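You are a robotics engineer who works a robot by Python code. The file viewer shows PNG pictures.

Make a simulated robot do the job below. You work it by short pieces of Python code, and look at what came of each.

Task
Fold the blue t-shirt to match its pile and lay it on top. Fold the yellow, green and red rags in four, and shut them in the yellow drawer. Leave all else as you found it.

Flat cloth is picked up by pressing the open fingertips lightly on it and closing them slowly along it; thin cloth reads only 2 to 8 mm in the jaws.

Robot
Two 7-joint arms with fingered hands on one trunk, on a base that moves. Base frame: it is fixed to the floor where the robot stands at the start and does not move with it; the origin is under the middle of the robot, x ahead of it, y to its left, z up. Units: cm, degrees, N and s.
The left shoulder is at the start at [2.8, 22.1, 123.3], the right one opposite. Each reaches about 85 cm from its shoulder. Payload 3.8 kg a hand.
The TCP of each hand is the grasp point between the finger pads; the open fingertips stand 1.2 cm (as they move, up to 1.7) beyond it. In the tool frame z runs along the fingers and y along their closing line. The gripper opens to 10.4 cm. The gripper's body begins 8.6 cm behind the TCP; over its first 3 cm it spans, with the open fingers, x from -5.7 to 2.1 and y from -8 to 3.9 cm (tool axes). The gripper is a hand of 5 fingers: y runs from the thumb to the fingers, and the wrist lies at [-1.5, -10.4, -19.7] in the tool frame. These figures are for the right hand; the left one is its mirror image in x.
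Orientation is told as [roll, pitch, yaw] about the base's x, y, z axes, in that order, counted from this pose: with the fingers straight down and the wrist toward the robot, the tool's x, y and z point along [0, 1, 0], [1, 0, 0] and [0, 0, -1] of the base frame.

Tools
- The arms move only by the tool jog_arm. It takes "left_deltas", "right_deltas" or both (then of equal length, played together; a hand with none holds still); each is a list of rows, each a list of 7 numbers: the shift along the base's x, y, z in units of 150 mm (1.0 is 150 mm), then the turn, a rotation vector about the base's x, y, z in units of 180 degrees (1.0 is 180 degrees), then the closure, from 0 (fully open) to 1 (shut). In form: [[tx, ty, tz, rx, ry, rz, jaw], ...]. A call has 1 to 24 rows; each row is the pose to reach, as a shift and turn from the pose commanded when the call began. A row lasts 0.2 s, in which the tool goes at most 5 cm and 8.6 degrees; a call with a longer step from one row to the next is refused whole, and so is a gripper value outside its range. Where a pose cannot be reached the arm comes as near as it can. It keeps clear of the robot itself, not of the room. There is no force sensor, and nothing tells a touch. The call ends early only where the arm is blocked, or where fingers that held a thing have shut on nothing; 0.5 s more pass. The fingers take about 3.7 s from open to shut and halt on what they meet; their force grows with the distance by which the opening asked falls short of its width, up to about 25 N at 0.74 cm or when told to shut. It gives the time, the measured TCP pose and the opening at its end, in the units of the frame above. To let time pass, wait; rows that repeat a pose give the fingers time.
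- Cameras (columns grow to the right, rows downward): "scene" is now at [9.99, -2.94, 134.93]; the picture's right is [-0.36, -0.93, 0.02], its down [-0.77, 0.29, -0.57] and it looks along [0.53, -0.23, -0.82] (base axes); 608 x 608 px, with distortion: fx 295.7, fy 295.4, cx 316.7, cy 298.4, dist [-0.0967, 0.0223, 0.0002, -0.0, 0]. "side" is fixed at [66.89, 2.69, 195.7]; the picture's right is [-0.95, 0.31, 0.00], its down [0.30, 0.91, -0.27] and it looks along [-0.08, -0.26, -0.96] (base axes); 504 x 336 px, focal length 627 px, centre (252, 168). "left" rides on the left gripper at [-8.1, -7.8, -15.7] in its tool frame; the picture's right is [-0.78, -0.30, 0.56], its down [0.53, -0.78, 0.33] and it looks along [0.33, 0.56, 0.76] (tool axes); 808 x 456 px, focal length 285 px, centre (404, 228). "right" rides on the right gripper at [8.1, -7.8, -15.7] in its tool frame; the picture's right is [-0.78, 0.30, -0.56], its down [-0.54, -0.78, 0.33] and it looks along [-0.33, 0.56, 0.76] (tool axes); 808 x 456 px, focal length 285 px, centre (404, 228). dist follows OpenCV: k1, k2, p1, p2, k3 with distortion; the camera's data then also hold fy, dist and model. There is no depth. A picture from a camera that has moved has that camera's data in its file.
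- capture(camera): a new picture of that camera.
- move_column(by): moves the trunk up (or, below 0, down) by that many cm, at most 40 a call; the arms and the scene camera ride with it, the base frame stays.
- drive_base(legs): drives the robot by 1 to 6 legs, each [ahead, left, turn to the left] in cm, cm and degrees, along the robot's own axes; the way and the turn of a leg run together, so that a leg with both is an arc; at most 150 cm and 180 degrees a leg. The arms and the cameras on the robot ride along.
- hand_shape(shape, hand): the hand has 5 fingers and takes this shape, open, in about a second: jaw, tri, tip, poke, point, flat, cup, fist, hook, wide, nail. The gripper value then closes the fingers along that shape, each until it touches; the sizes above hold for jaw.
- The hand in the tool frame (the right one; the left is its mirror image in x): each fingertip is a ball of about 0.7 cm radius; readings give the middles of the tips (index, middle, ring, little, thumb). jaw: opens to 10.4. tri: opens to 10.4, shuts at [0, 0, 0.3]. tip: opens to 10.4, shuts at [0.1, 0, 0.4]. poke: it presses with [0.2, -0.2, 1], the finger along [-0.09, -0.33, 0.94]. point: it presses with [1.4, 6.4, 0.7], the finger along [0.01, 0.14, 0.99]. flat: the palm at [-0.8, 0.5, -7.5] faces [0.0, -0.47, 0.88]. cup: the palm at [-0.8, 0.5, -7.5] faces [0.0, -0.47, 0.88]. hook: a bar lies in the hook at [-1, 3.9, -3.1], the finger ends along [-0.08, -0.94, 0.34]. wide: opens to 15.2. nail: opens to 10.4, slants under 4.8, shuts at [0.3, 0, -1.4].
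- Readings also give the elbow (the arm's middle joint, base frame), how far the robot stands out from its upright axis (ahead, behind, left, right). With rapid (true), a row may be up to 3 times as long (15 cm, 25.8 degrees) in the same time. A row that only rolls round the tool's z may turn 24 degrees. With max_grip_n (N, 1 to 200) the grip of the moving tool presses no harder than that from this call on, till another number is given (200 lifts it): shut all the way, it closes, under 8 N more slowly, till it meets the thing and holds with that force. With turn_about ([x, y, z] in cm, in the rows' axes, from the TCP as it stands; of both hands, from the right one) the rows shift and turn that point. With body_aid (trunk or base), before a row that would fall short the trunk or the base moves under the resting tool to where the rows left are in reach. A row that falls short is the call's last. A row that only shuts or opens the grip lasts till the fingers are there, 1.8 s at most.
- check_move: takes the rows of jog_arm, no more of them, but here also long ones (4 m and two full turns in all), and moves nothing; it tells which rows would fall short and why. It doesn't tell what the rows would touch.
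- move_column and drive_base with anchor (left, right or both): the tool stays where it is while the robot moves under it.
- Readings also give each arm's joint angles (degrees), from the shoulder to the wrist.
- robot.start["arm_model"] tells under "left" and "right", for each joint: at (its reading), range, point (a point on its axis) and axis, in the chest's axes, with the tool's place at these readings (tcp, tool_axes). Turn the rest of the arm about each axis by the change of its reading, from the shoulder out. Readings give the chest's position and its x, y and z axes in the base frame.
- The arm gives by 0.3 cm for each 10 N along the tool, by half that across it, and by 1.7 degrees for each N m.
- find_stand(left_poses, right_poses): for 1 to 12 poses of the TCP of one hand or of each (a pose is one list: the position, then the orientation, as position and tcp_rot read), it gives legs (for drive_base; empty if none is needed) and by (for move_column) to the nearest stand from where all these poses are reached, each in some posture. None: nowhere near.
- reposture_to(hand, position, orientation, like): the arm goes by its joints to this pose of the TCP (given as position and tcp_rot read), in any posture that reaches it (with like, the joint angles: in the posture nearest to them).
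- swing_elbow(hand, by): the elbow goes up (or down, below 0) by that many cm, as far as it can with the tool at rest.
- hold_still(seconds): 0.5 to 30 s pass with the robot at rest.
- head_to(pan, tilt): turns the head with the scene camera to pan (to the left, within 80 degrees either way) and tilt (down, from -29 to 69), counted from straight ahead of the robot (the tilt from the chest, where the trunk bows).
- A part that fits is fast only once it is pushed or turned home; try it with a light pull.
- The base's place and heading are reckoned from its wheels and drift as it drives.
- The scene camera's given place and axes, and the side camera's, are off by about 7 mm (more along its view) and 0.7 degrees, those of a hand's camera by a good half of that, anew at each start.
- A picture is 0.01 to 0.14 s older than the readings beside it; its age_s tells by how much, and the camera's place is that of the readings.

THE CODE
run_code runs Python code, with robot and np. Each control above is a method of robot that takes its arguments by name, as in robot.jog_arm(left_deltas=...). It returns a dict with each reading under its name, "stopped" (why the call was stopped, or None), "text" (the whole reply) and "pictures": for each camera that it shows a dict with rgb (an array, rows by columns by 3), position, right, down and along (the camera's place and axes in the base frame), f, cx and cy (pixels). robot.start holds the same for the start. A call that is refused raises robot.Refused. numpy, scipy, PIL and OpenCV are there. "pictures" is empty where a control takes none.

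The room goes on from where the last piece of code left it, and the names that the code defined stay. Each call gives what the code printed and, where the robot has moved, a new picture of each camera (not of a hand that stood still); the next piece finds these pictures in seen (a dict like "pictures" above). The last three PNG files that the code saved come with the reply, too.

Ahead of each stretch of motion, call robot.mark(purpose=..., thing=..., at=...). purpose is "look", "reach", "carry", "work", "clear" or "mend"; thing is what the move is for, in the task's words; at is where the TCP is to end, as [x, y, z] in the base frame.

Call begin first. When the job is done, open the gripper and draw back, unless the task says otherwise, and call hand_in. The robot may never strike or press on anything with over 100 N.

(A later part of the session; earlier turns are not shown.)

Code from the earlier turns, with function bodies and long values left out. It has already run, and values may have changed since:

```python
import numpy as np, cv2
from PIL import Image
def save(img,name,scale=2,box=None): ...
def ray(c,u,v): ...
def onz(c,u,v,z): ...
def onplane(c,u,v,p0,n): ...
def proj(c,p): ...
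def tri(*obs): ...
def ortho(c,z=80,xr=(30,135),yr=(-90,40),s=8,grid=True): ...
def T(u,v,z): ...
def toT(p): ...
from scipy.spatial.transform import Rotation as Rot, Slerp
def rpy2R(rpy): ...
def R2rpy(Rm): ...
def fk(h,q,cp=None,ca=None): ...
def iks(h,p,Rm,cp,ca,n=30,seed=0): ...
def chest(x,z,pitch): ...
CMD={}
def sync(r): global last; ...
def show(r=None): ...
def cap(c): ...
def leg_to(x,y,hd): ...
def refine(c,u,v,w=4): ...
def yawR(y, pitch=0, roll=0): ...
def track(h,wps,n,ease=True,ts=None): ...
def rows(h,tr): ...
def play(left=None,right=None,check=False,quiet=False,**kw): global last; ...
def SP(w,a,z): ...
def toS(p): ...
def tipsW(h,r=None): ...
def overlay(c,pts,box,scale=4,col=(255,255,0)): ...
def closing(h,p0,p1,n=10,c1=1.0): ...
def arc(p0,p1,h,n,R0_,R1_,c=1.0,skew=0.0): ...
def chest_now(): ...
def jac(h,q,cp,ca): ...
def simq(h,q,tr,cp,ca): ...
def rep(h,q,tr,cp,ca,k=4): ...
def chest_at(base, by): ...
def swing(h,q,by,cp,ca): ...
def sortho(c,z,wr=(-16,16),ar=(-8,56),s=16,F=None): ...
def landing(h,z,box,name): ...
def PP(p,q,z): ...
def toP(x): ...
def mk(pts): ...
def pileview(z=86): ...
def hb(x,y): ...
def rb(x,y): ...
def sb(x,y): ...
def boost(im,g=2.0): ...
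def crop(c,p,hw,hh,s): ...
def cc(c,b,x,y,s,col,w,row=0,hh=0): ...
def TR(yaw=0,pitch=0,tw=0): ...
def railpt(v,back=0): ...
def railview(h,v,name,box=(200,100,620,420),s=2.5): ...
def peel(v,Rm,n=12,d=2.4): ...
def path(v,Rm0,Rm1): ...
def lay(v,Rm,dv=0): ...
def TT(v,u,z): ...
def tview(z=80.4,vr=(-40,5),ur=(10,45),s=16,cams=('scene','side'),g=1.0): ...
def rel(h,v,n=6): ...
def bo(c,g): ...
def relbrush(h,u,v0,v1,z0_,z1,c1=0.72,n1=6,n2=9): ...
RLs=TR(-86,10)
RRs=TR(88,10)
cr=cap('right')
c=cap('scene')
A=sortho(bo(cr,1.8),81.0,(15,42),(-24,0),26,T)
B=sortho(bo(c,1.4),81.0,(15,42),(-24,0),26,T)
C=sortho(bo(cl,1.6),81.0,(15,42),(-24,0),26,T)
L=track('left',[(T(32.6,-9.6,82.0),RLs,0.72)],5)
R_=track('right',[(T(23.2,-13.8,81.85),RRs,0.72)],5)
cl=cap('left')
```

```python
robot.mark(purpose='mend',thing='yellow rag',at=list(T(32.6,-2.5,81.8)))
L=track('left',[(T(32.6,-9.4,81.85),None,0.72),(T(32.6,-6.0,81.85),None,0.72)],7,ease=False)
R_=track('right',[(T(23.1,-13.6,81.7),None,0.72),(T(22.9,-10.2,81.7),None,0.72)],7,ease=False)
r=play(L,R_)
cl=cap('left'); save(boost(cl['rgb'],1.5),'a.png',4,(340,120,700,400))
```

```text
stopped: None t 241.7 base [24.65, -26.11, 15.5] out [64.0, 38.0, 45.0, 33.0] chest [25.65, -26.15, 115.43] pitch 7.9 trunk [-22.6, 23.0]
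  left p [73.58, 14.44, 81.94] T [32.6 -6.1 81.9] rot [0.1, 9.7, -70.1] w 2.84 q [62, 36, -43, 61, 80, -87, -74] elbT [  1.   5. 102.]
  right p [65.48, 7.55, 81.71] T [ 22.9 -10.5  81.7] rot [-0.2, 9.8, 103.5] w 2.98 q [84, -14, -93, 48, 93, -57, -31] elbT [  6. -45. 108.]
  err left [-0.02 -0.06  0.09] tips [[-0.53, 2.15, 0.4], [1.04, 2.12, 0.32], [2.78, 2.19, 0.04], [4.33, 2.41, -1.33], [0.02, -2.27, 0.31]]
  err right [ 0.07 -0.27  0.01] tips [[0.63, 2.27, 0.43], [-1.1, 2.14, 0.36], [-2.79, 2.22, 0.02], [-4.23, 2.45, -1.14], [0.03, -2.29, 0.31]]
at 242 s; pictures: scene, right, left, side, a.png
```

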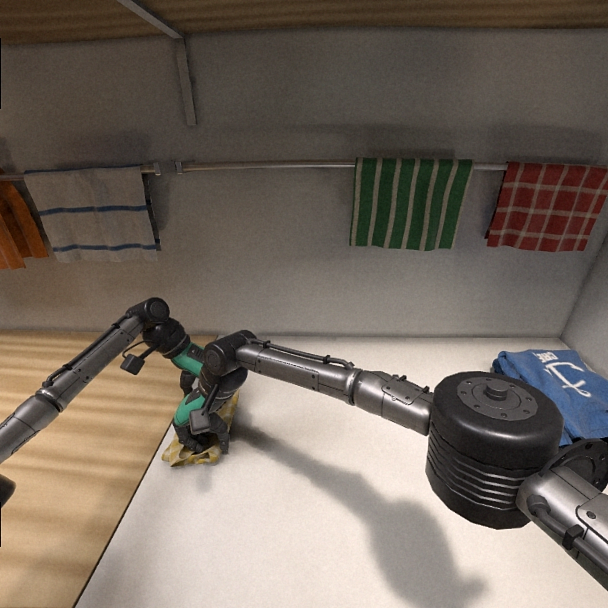

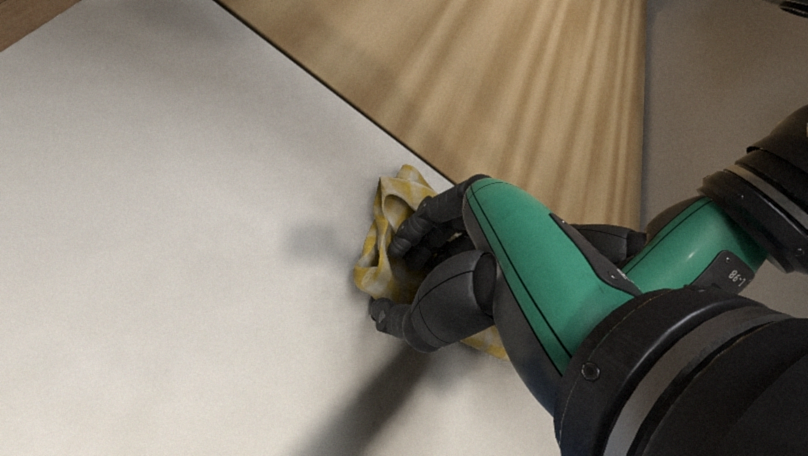

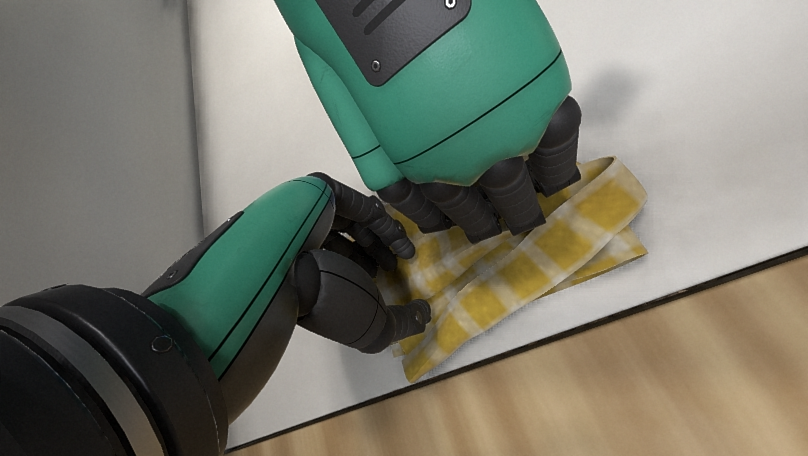

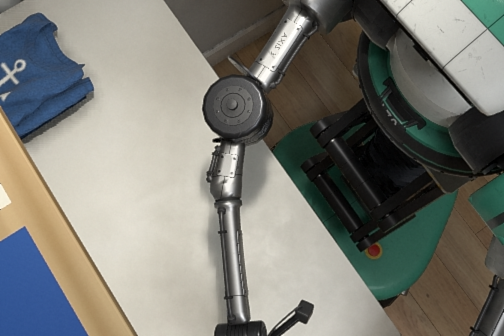

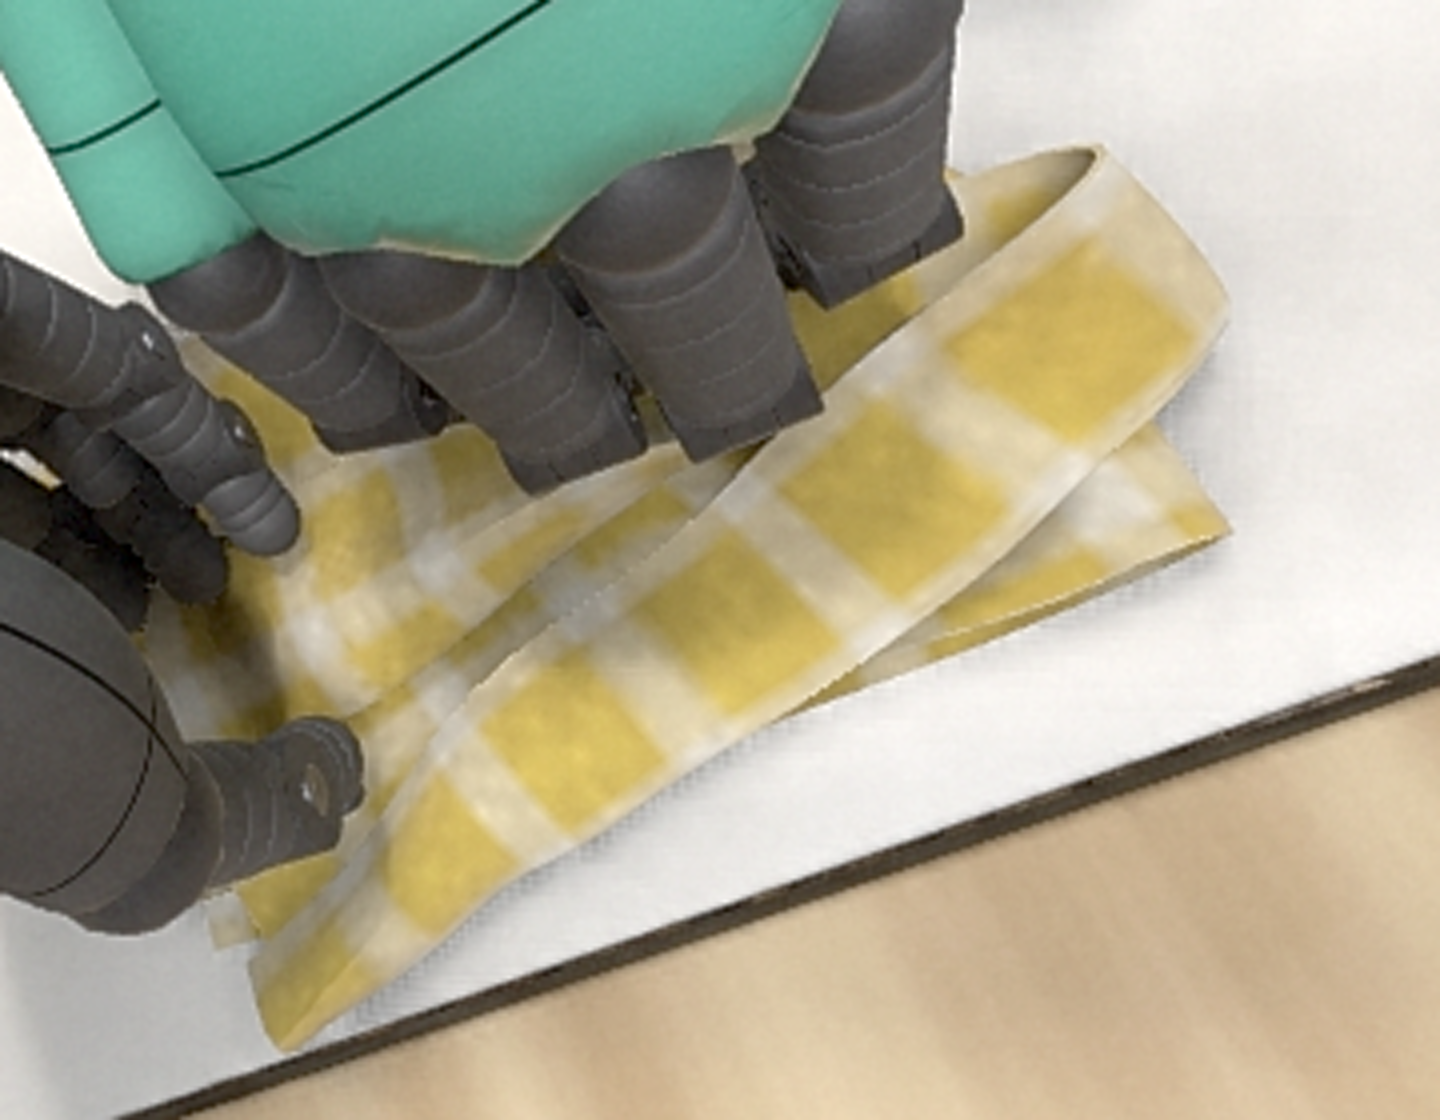

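```python
RLp=TR(-86,2); RRp=TR(88,-4.5)
robot.mark(purpose='mend',thing='yellow rag',at=list(T(33.2,-12.3,84)))
L=track('left',[(T(32.7,-6.5,84.2),None,0.72),(T(33.2,-12.3,84.2),RLp,0.72)],8)
R_=track('right',[(T(22.9,-10.4,84.2),None,0.72),(T(22.8,-12.6,84.2),RRp,0.72)],8)
play(L,R_,check=True)
r=play(L,R_)
cr=cap('right'); cl=cap('left'); c=cap('scene')
A=sortho(bo(cr,1.8),80.8,(15,42),(-21,3),26,T); B=sortho(bo(c,1.4),80.8,(15,42),(-21,3),26,T); C=sortho(bo(cl,1.6),80.8,(15,42),(-21,3),26,T)
Image.fromarray(np.hstack([A,B,C])).save('a.png')
landing('left',80.5,(300,170,600,400),'b.png'); landing('right',80.5,(280,170,580,400),'c.png')
for h in ('left','right'): print(h,[toT(p).round(1).tolist() for p in tipsW(h)])
```

```text
every row is in reach
left fingertips at the last pose, as now bent (base frame): [[76.1, 6.4, 83.7], [77.7, 7.0, 83.7], [79.3, 7.5, 84.1], [80.8, 7.8, 85.4], [75.1, 10.8, 84.0]]
right fingertips at the last pose, as now bent (base frame): [[64.9, 7.2, 84.0], [66.6, 7.5, 84.0], [68.2, 8.0, 84.4], [69.6, 8.5, 85.6], [66.6, 3.0, 83.8]]
stopped: None t 244.1 base [24.65, -26.11, 15.5] out [65.0, 38.0, 44.0, 33.0] chest [25.74, -26.12, 115.36] pitch 8.0 trunk [-22.6, 23.0]
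  left p [75.9, 8.57, 84.18] T [ 33.2 -12.3  84.2] rot [-0.1, 2.0, -70.2] w 2.8 q [62, 32, -42, 63, 84, -86, -70] elbT [  2.   4. 102.]
  right p [66.08, 5.2, 84.2] T [ 22.8 -12.9  84.2] rot [0.1, -4.5, 103.4] w 2.98 q [82, 4, -88, 68, 95, -47, -31] elbT [  7. -53. 107.]
  err left [ 0.01 -0.03 -0.02] tips [[-0.53, 2.15, 0.4], [1.04, 2.12, 0.32], [2.78, 2.19, 0.04], [4.33, 2.41, -1.33], [0.02, -2.27, 0.31]]
  err right [ 0.11 -0.28  0.  ] tips [[0.56, 2.12, 0.42], [-1.1, 2.14, 0.36], [-2.79, 2.22, 0.02], [-4.23, 2.45, -1.14], [0.03, -2.29, 0.31]]
left [[32.8, -14.5, 83.7], [34.4, -14.4, 83.8], [36.1, -14.3, 84.1], [37.7, -14.5, 85.4], [33.1, -10.1, 83.9]]
right [[22.4, -10.7, 83.9], [24.0, -10.8, 84.0], [25.7, -10.8, 84.3], [27.2, -10.7, 85.5], [22.7, -15.2, 83.7]]
at 244 s; pictures: scene, right, left, side, a.png, b.png, c.png
```

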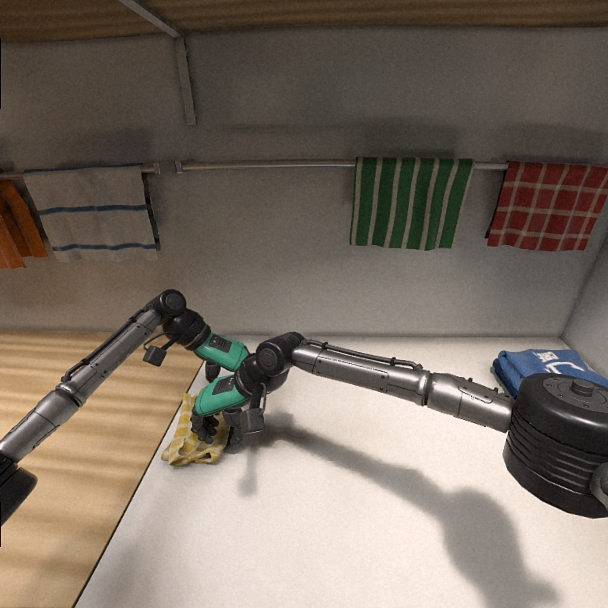

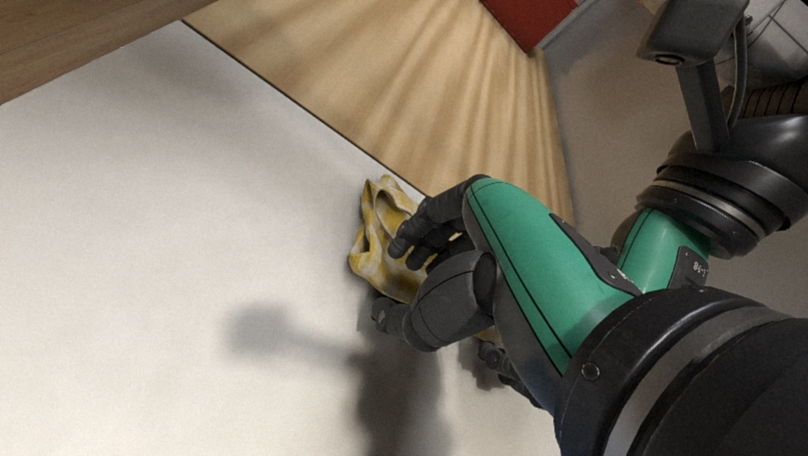

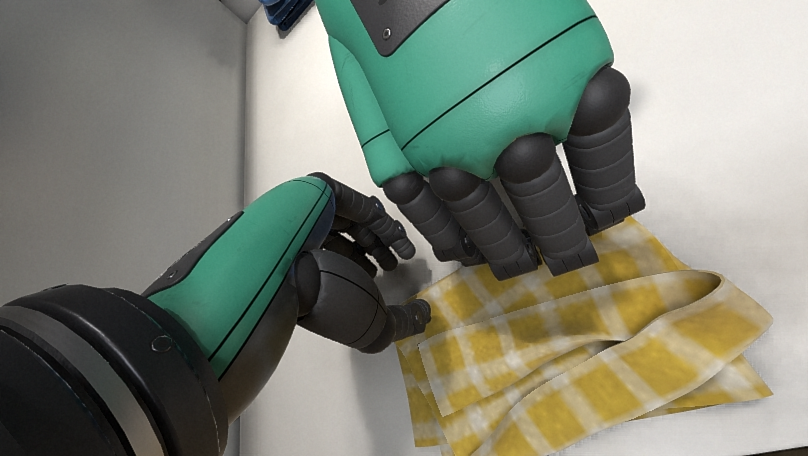

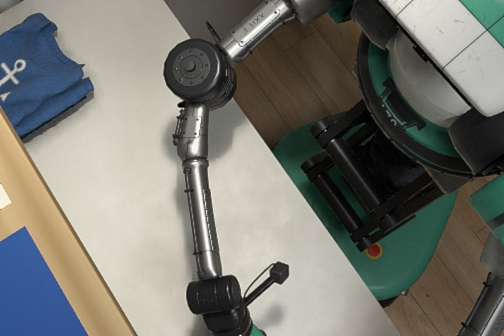

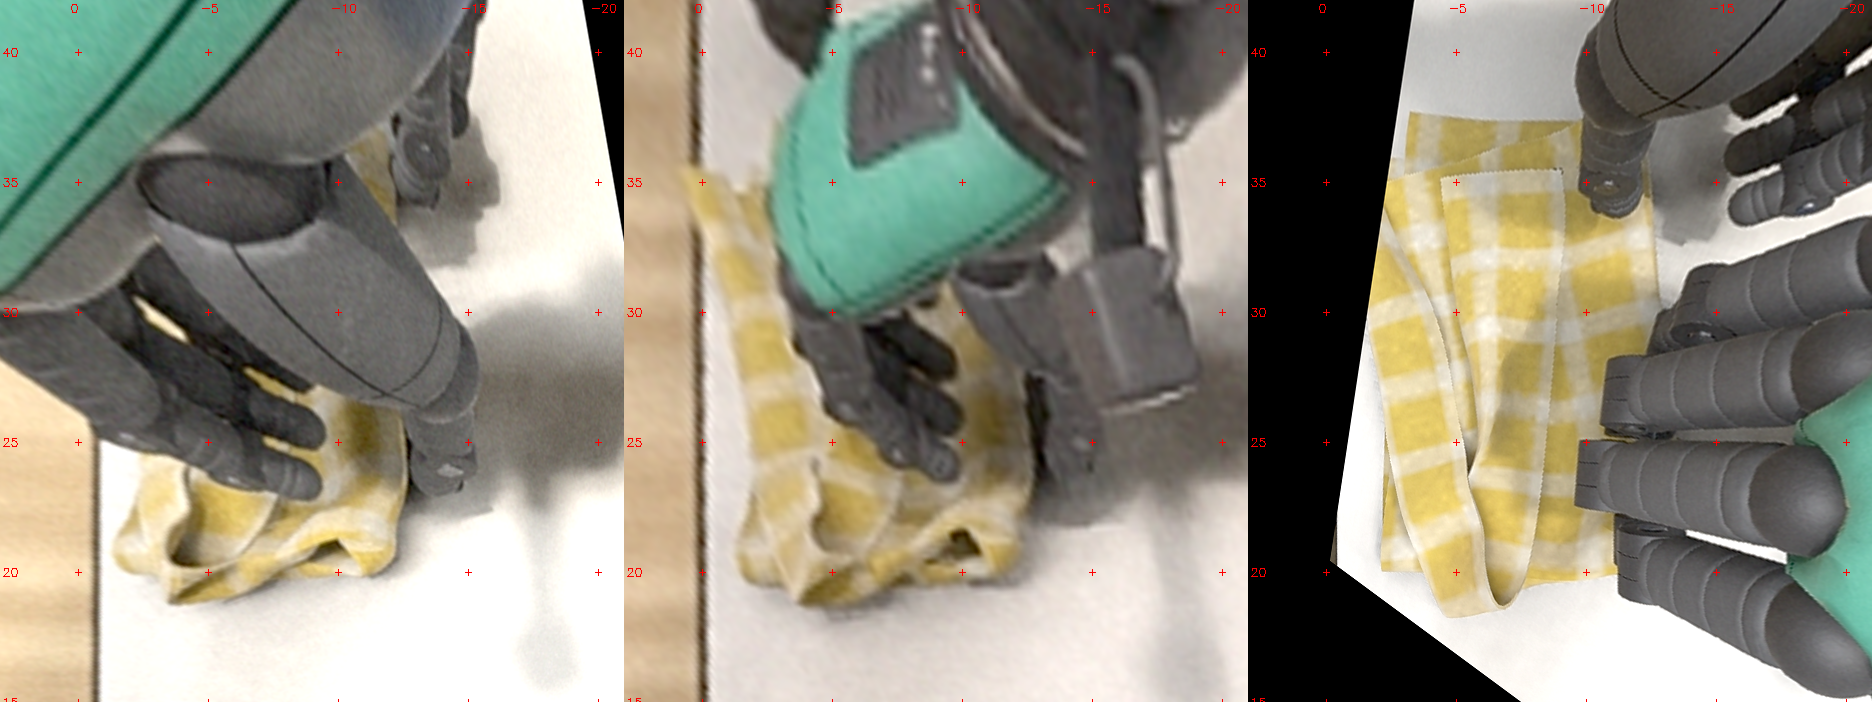

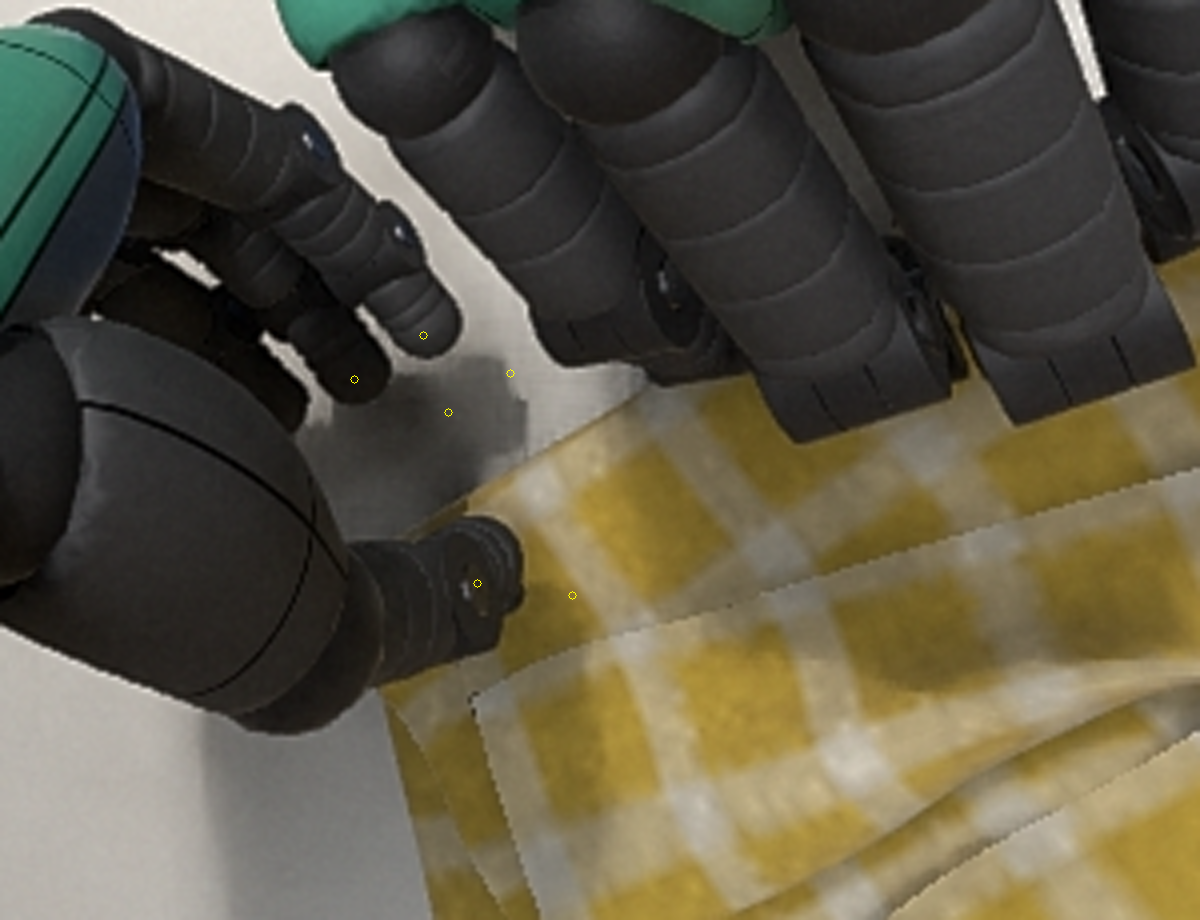

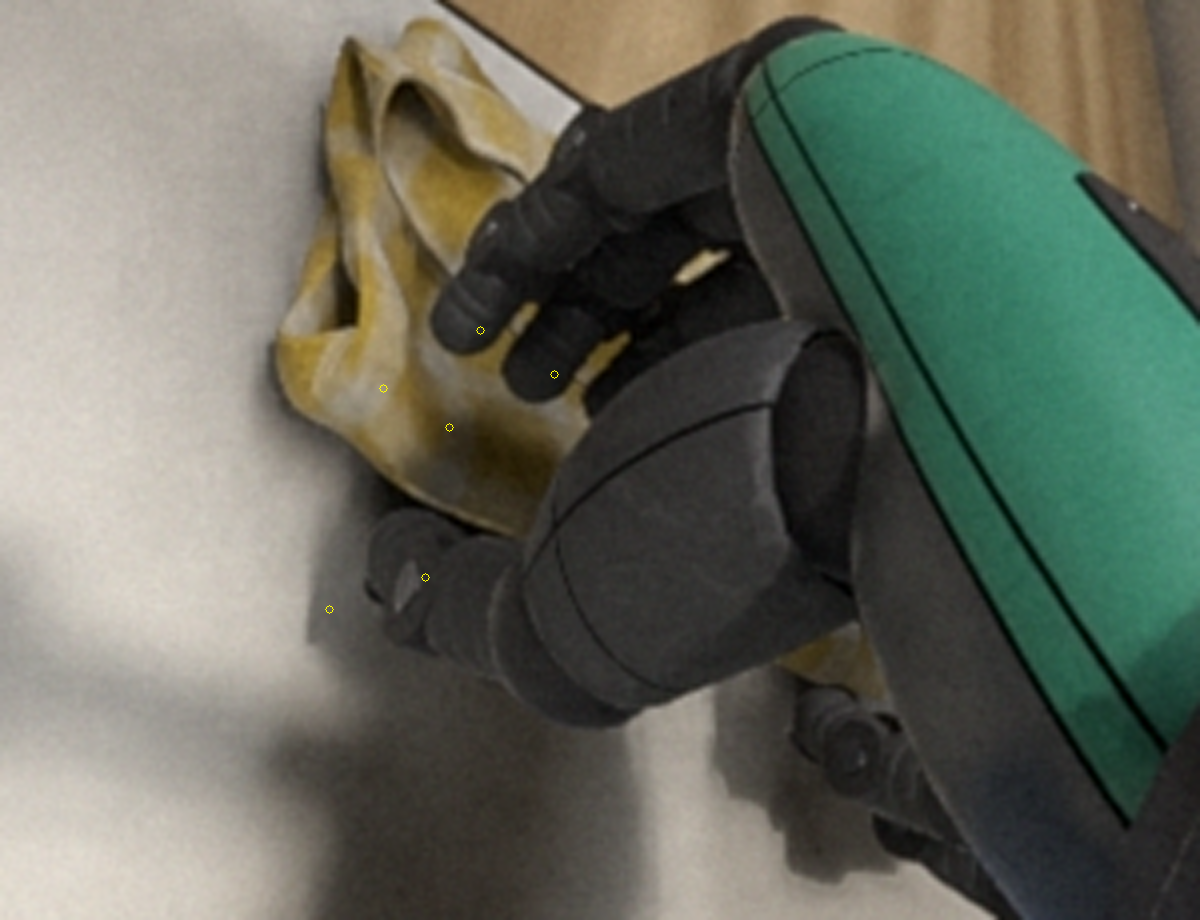

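```python
def closing2(h,p0,p1,R1,n=10,c1=1.0):
    Rm=CMD[h][1]; c0=CMD[h][2]; sl=Slerp([0,1],Rot.from_matrix(np.array([Rm,R1])))
    tr=[]
    for i in range(1,n+1):
        s=i/n; tr.append((np.array(p0)*(1-s)+np.array(p1)*s,sl(s).as_matrix(),c0+(c1-c0)*s))
    return tr+[tr[-1]]
robot.mark(purpose='mend',thing='yellow rag',at=list(T(33.2,-10.7,81.05)))
L=track('left',[(T(33.2,-12.1,82.2),None,0.72),(T(33.2,-12.1,81.05),None,0.72)],6)
R_=track('right',[(T(22.9,-11.5,82.2),None,0.72),(T(22.9,-11.5,80.9),None,0.72)],6)
r=play(L,R_)
for h in ('left','right'): print(h,[toT(p).round(2).tolist() for p in tipsW(h)])
L=closing2('left',T(33.2,-12.1,81.05),T(33.2,-10.7,81.0),TR(-86,4),9); R_=closing2('right',T(22.9,-11.5,80.9),T(22.9,-10.1,80.8),TR(88,-9),9)
r=play(L,R_,max_grip_n=14)
for h in ('left','right'): print(h,[toT(p).round(2).tolist() for p in tipsW(h)])
cr=cap('right'); cl=cap('left')
save(boost(cl['rgb'],1.5),'a.png',3.5,(340,170,780,456)); save(boost(cr['rgb'],1.7),'b.png',5,(300,170,580,400))
```

```text
stopped: None t 245.7 base [24.65, -26.11, 15.5] out [65.0, 38.0, 43.0, 33.0] chest [25.62, -26.18, 115.41] pitch 7.9 trunk [-22.6, 23.0]
  left p [75.85, 8.71, 81.35] T [ 33.2 -12.2  81.4] rot [0.0, 2.2, -70.1] w 2.86 q [61, 31, -42, 60, 83, -83, -73] elbT [  2.   3. 101.]
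  right p [65.83, 6.33, 81.18] T [ 22.9 -11.7  81.2] rot [0.0, -4.5, 103.4] w 2.88 q [79, 0, -88, 63, 94, -46, -35] elbT [  7. -51. 105.]
  err left [ 0.01 -0.09  0.3 ] tips [[-0.53, 2.15, 0.4], [1.04, 2.12, 0.32], [2.78, 2.19, 0.04], [4.33, 2.41, -1.33], [0.02, -2.27, 0.31]]
  err right [ 0.06 -0.24  0.28] tips [[0.56, 2.12, 0.42], [-1.1, 2.14, 0.36], [-2.79, 2.22, 0.02], [-4.23, 2.45, -1.14], [-0.08, -2.22, 0.34]]
left [[32.81, -14.35, 80.87], [34.37, -14.21, 80.95], [36.11, -14.17, 81.23], [37.68, -14.33, 82.59], [33.04, -9.91, 81.13]]
right [[22.43, -9.58, 80.93], [24.09, -9.63, 80.99], [25.78, -9.65, 81.33], [27.22, -9.57, 82.51], [22.88, -13.94, 80.67]]
stopped: None t 248.3 base [24.65, -26.11, 15.5] out [65.0, 38.0, 43.0, 33.0] chest [25.62, -26.2, 115.39] pitch 8.0 trunk [-22.6, 23.0]
  left p [75.44, 10.0, 81.29] T [ 33.1 -10.8  81.3] rot [0.1, 3.9, -70.0] w 0.68 q [61, 32, -42, 60, 82, -84, -73] elbT [  2.   4. 101.]
  right p [65.5, 7.61, 81.12] T [ 22.9 -10.4  81.1] rot [-0.3, -9.0, 103.5] w 0.98 q [77, 0, -88, 62, 97, -42, -38] elbT [  7. -51. 104.]
  err left [-0.02 -0.14  0.29] tips [[-0.69, 1.08, 0.37], [1.05, 1.04, 0.35], [2.84, 0.52, 0.1], [4.26, 0.9, -1.18], [-0.1, -0.31, -0.02]]
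  err right [ 0.12 -0.31  0.32] tips [[0.62, 1.14, 0.35], [-1.09, 1.0, 0.27], [-2.8, 0.8, 0.09], [-4.34, 0.89, -1.22], [0.34, -0.5, 0.05]]
left [[32.53, -11.93, 80.85], [34.26, -11.77, 80.87], [36.01, -11.14, 81.16], [37.46, -11.5, 82.41], [33.02, -10.53, 81.33]]
right [[22.36, -9.22, 80.95], [24.06, -9.44, 81.02], [25.76, -9.74, 81.17], [27.28, -9.92, 82.49], [22.57, -10.9, 80.99]]
at 248 s; pictures: scene, right, left, side, a.png, b.png
```

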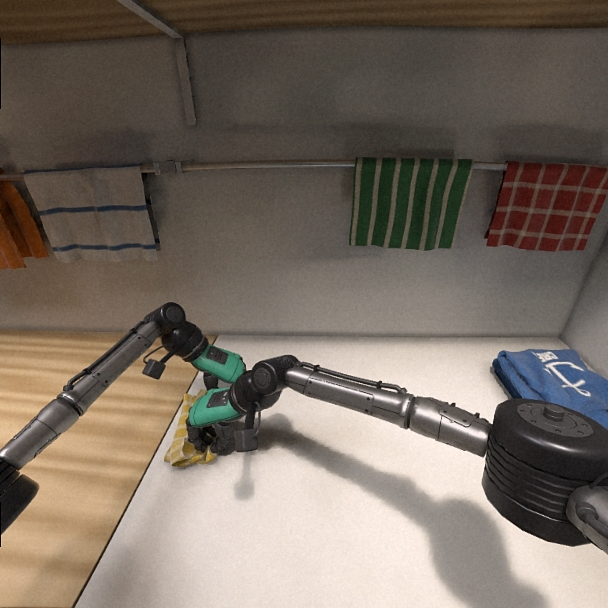

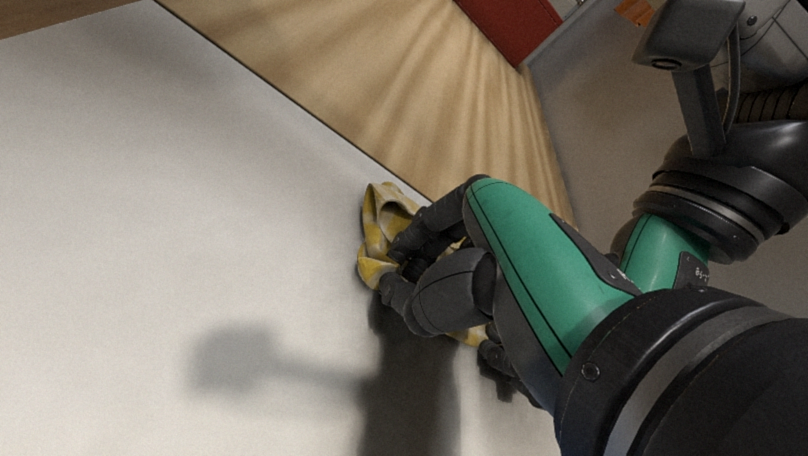

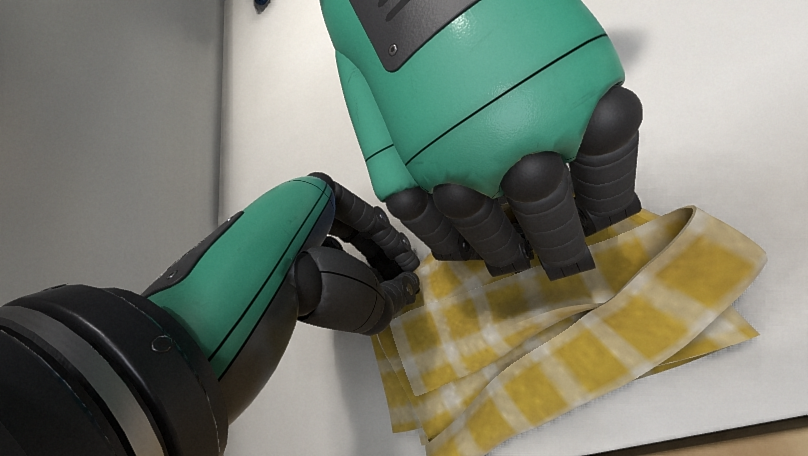

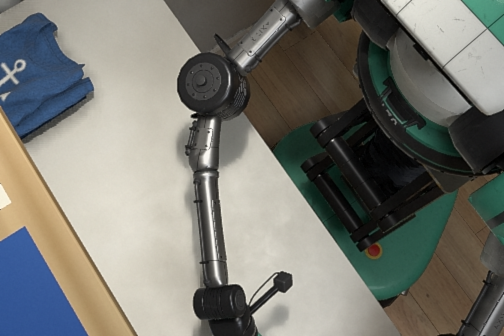

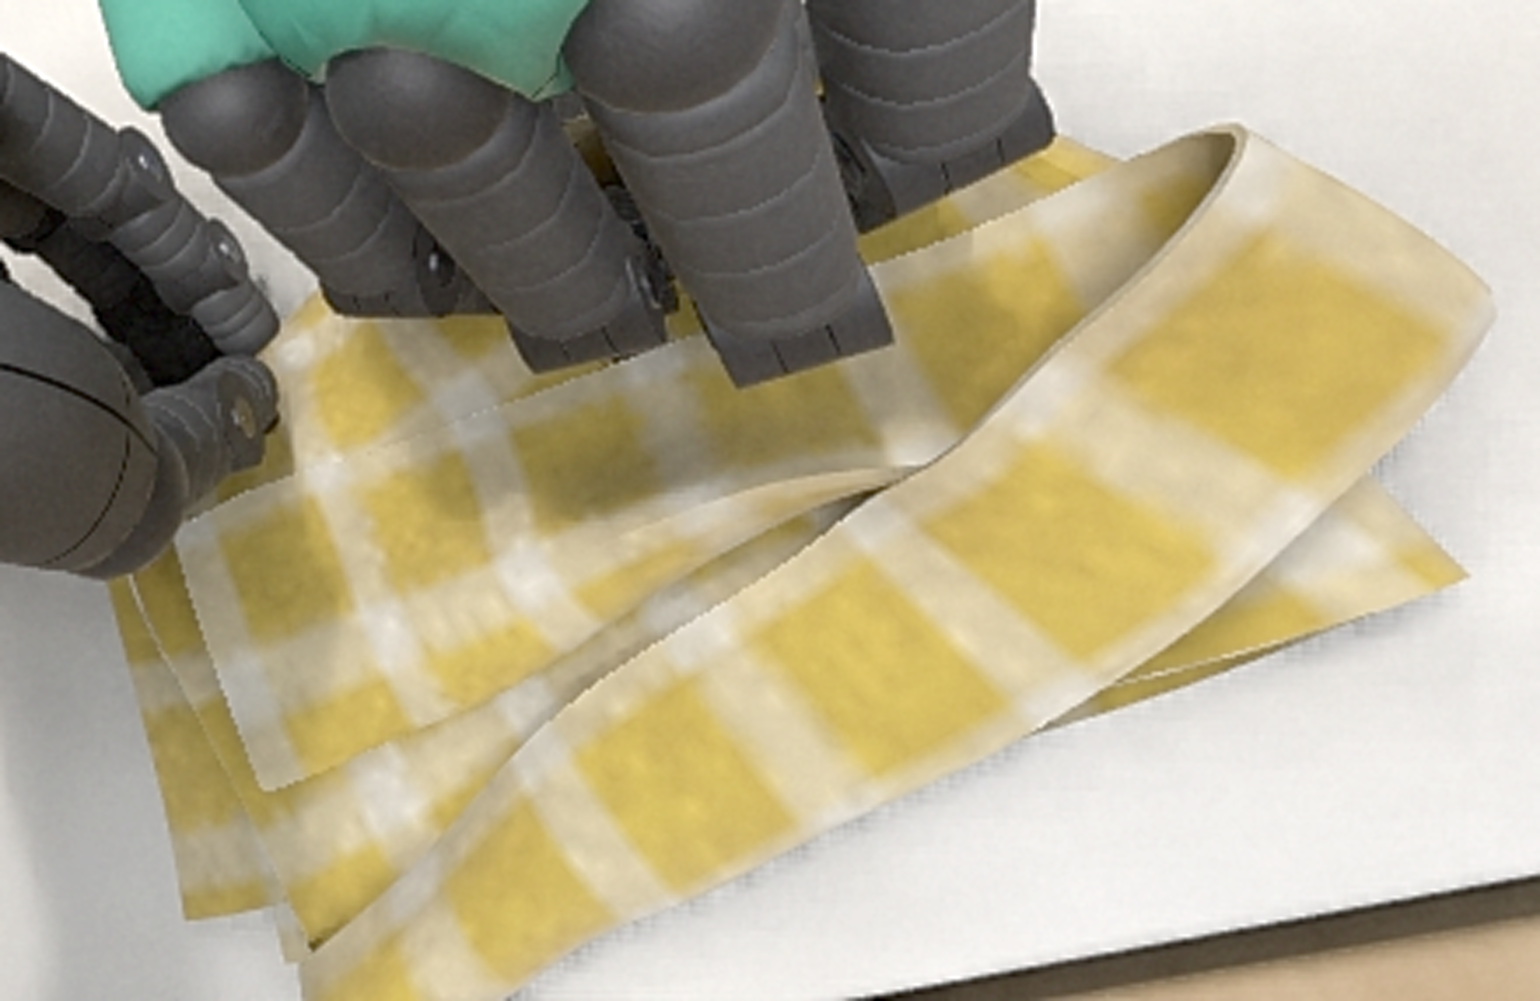

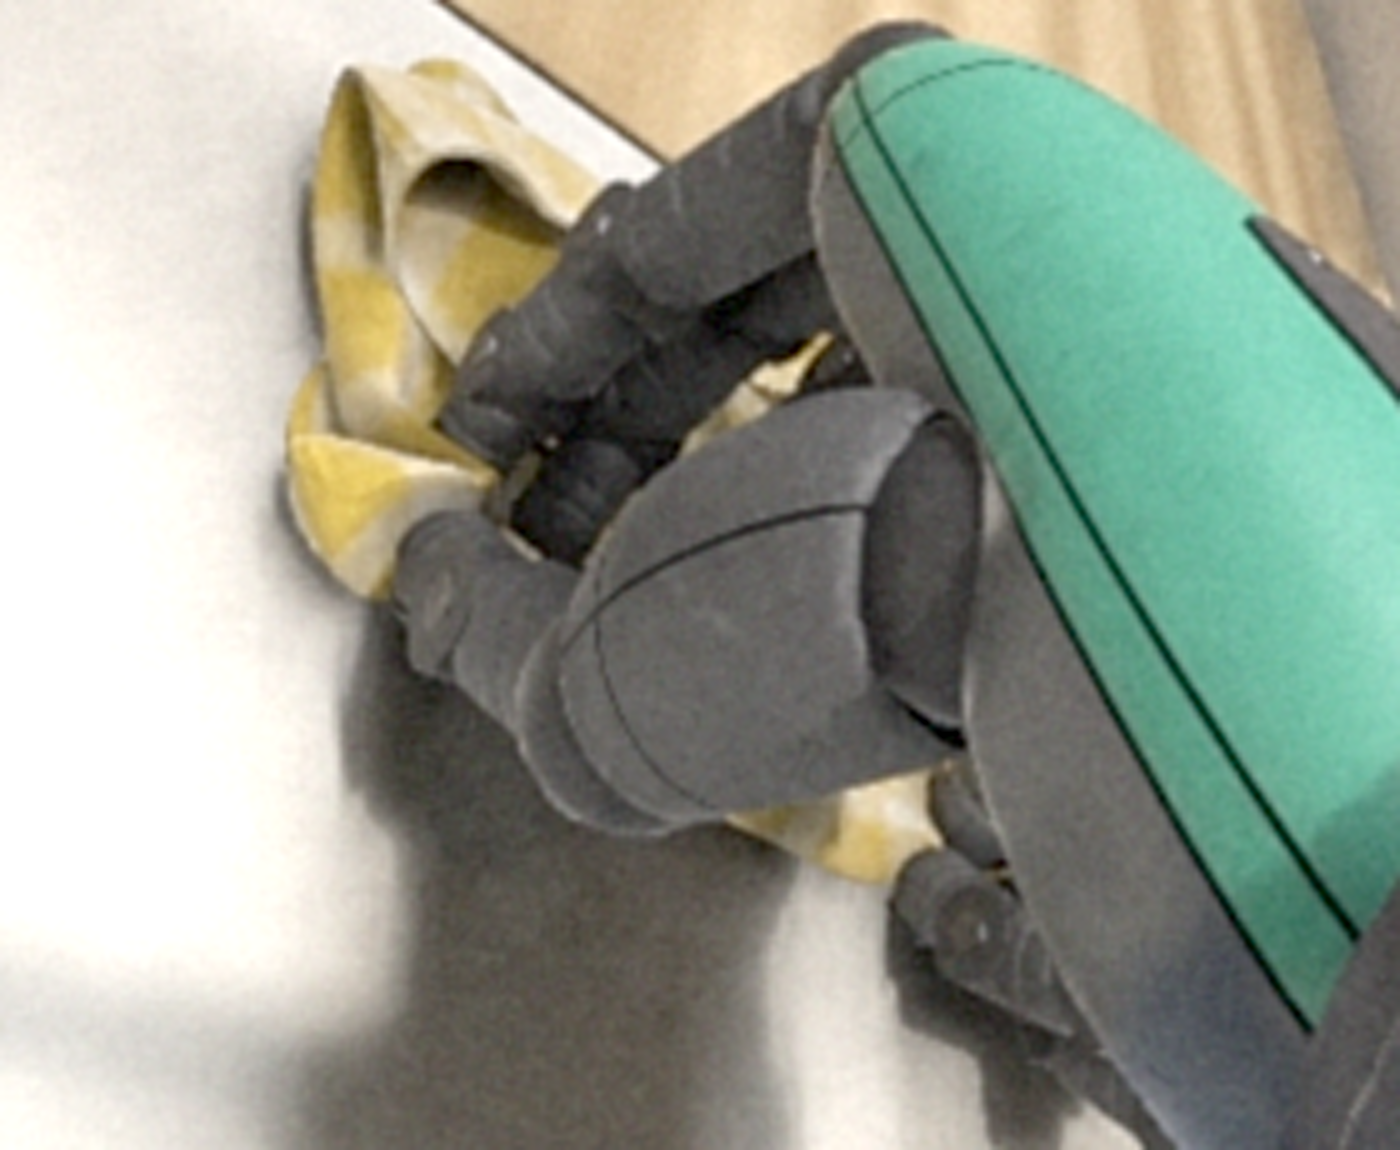

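```python
L=track('left',[(T(33.2,-11.0,84),None,1.0)],4,ease=False); R_=track('right',[(T(22.9,-10.6,83.8),None,1.0)],4,ease=False)
r=play(L,R_)
cr=cap('right'); cl=cap('left')
save(boost(cl['rgb'],1.5),'a.png',3.5,(340,170,780,456)); save(boost(cr['rgb'],1.7),'b.png',5,(300,170,580,400))
```

```text
stopped: None t 249.7 base [24.65, -26.11, 15.5] out [65.0, 38.0, 44.0, 33.0] chest [25.72, -26.11, 115.36] pitch 8.0 trunk [-22.6, 23.0]
  left p [75.57, 9.85, 84.0] T [ 33.2 -11.   84. ] rot [0.1, 4.1, -70.1] w 0.64 q [63, 33, -42, 63, 82, -86, -70] elbT [  2.   4. 102.]
  right p [65.68, 7.18, 83.83] T [ 23.  -10.9  83.8] rot [-0.2, -8.8, 103.5] w 0.42 q [79, 2, -87, 66, 96, -44, -35] elbT [  7. -52. 106.]
  err left [ 0.03 -0.01  0.  ] tips [[-0.71, 0.99, 0.45], [0.97, 0.85, 0.16], [2.84, 0.52, 0.1], [4.26, 0.9, -1.18], [-0.1, -0.31, -0.02]]
  err right [ 0.16 -0.26  0.03] tips [[0.45, 1.02, 0.37], [-1.14, 0.73, 0.37], [-2.76, 0.56, 0.15], [-4.33, 0.71, -1.16], [0.23, -0.39, 0.16]]
at 250 s; pictures: scene, right, left, side, a.png, b.png
```

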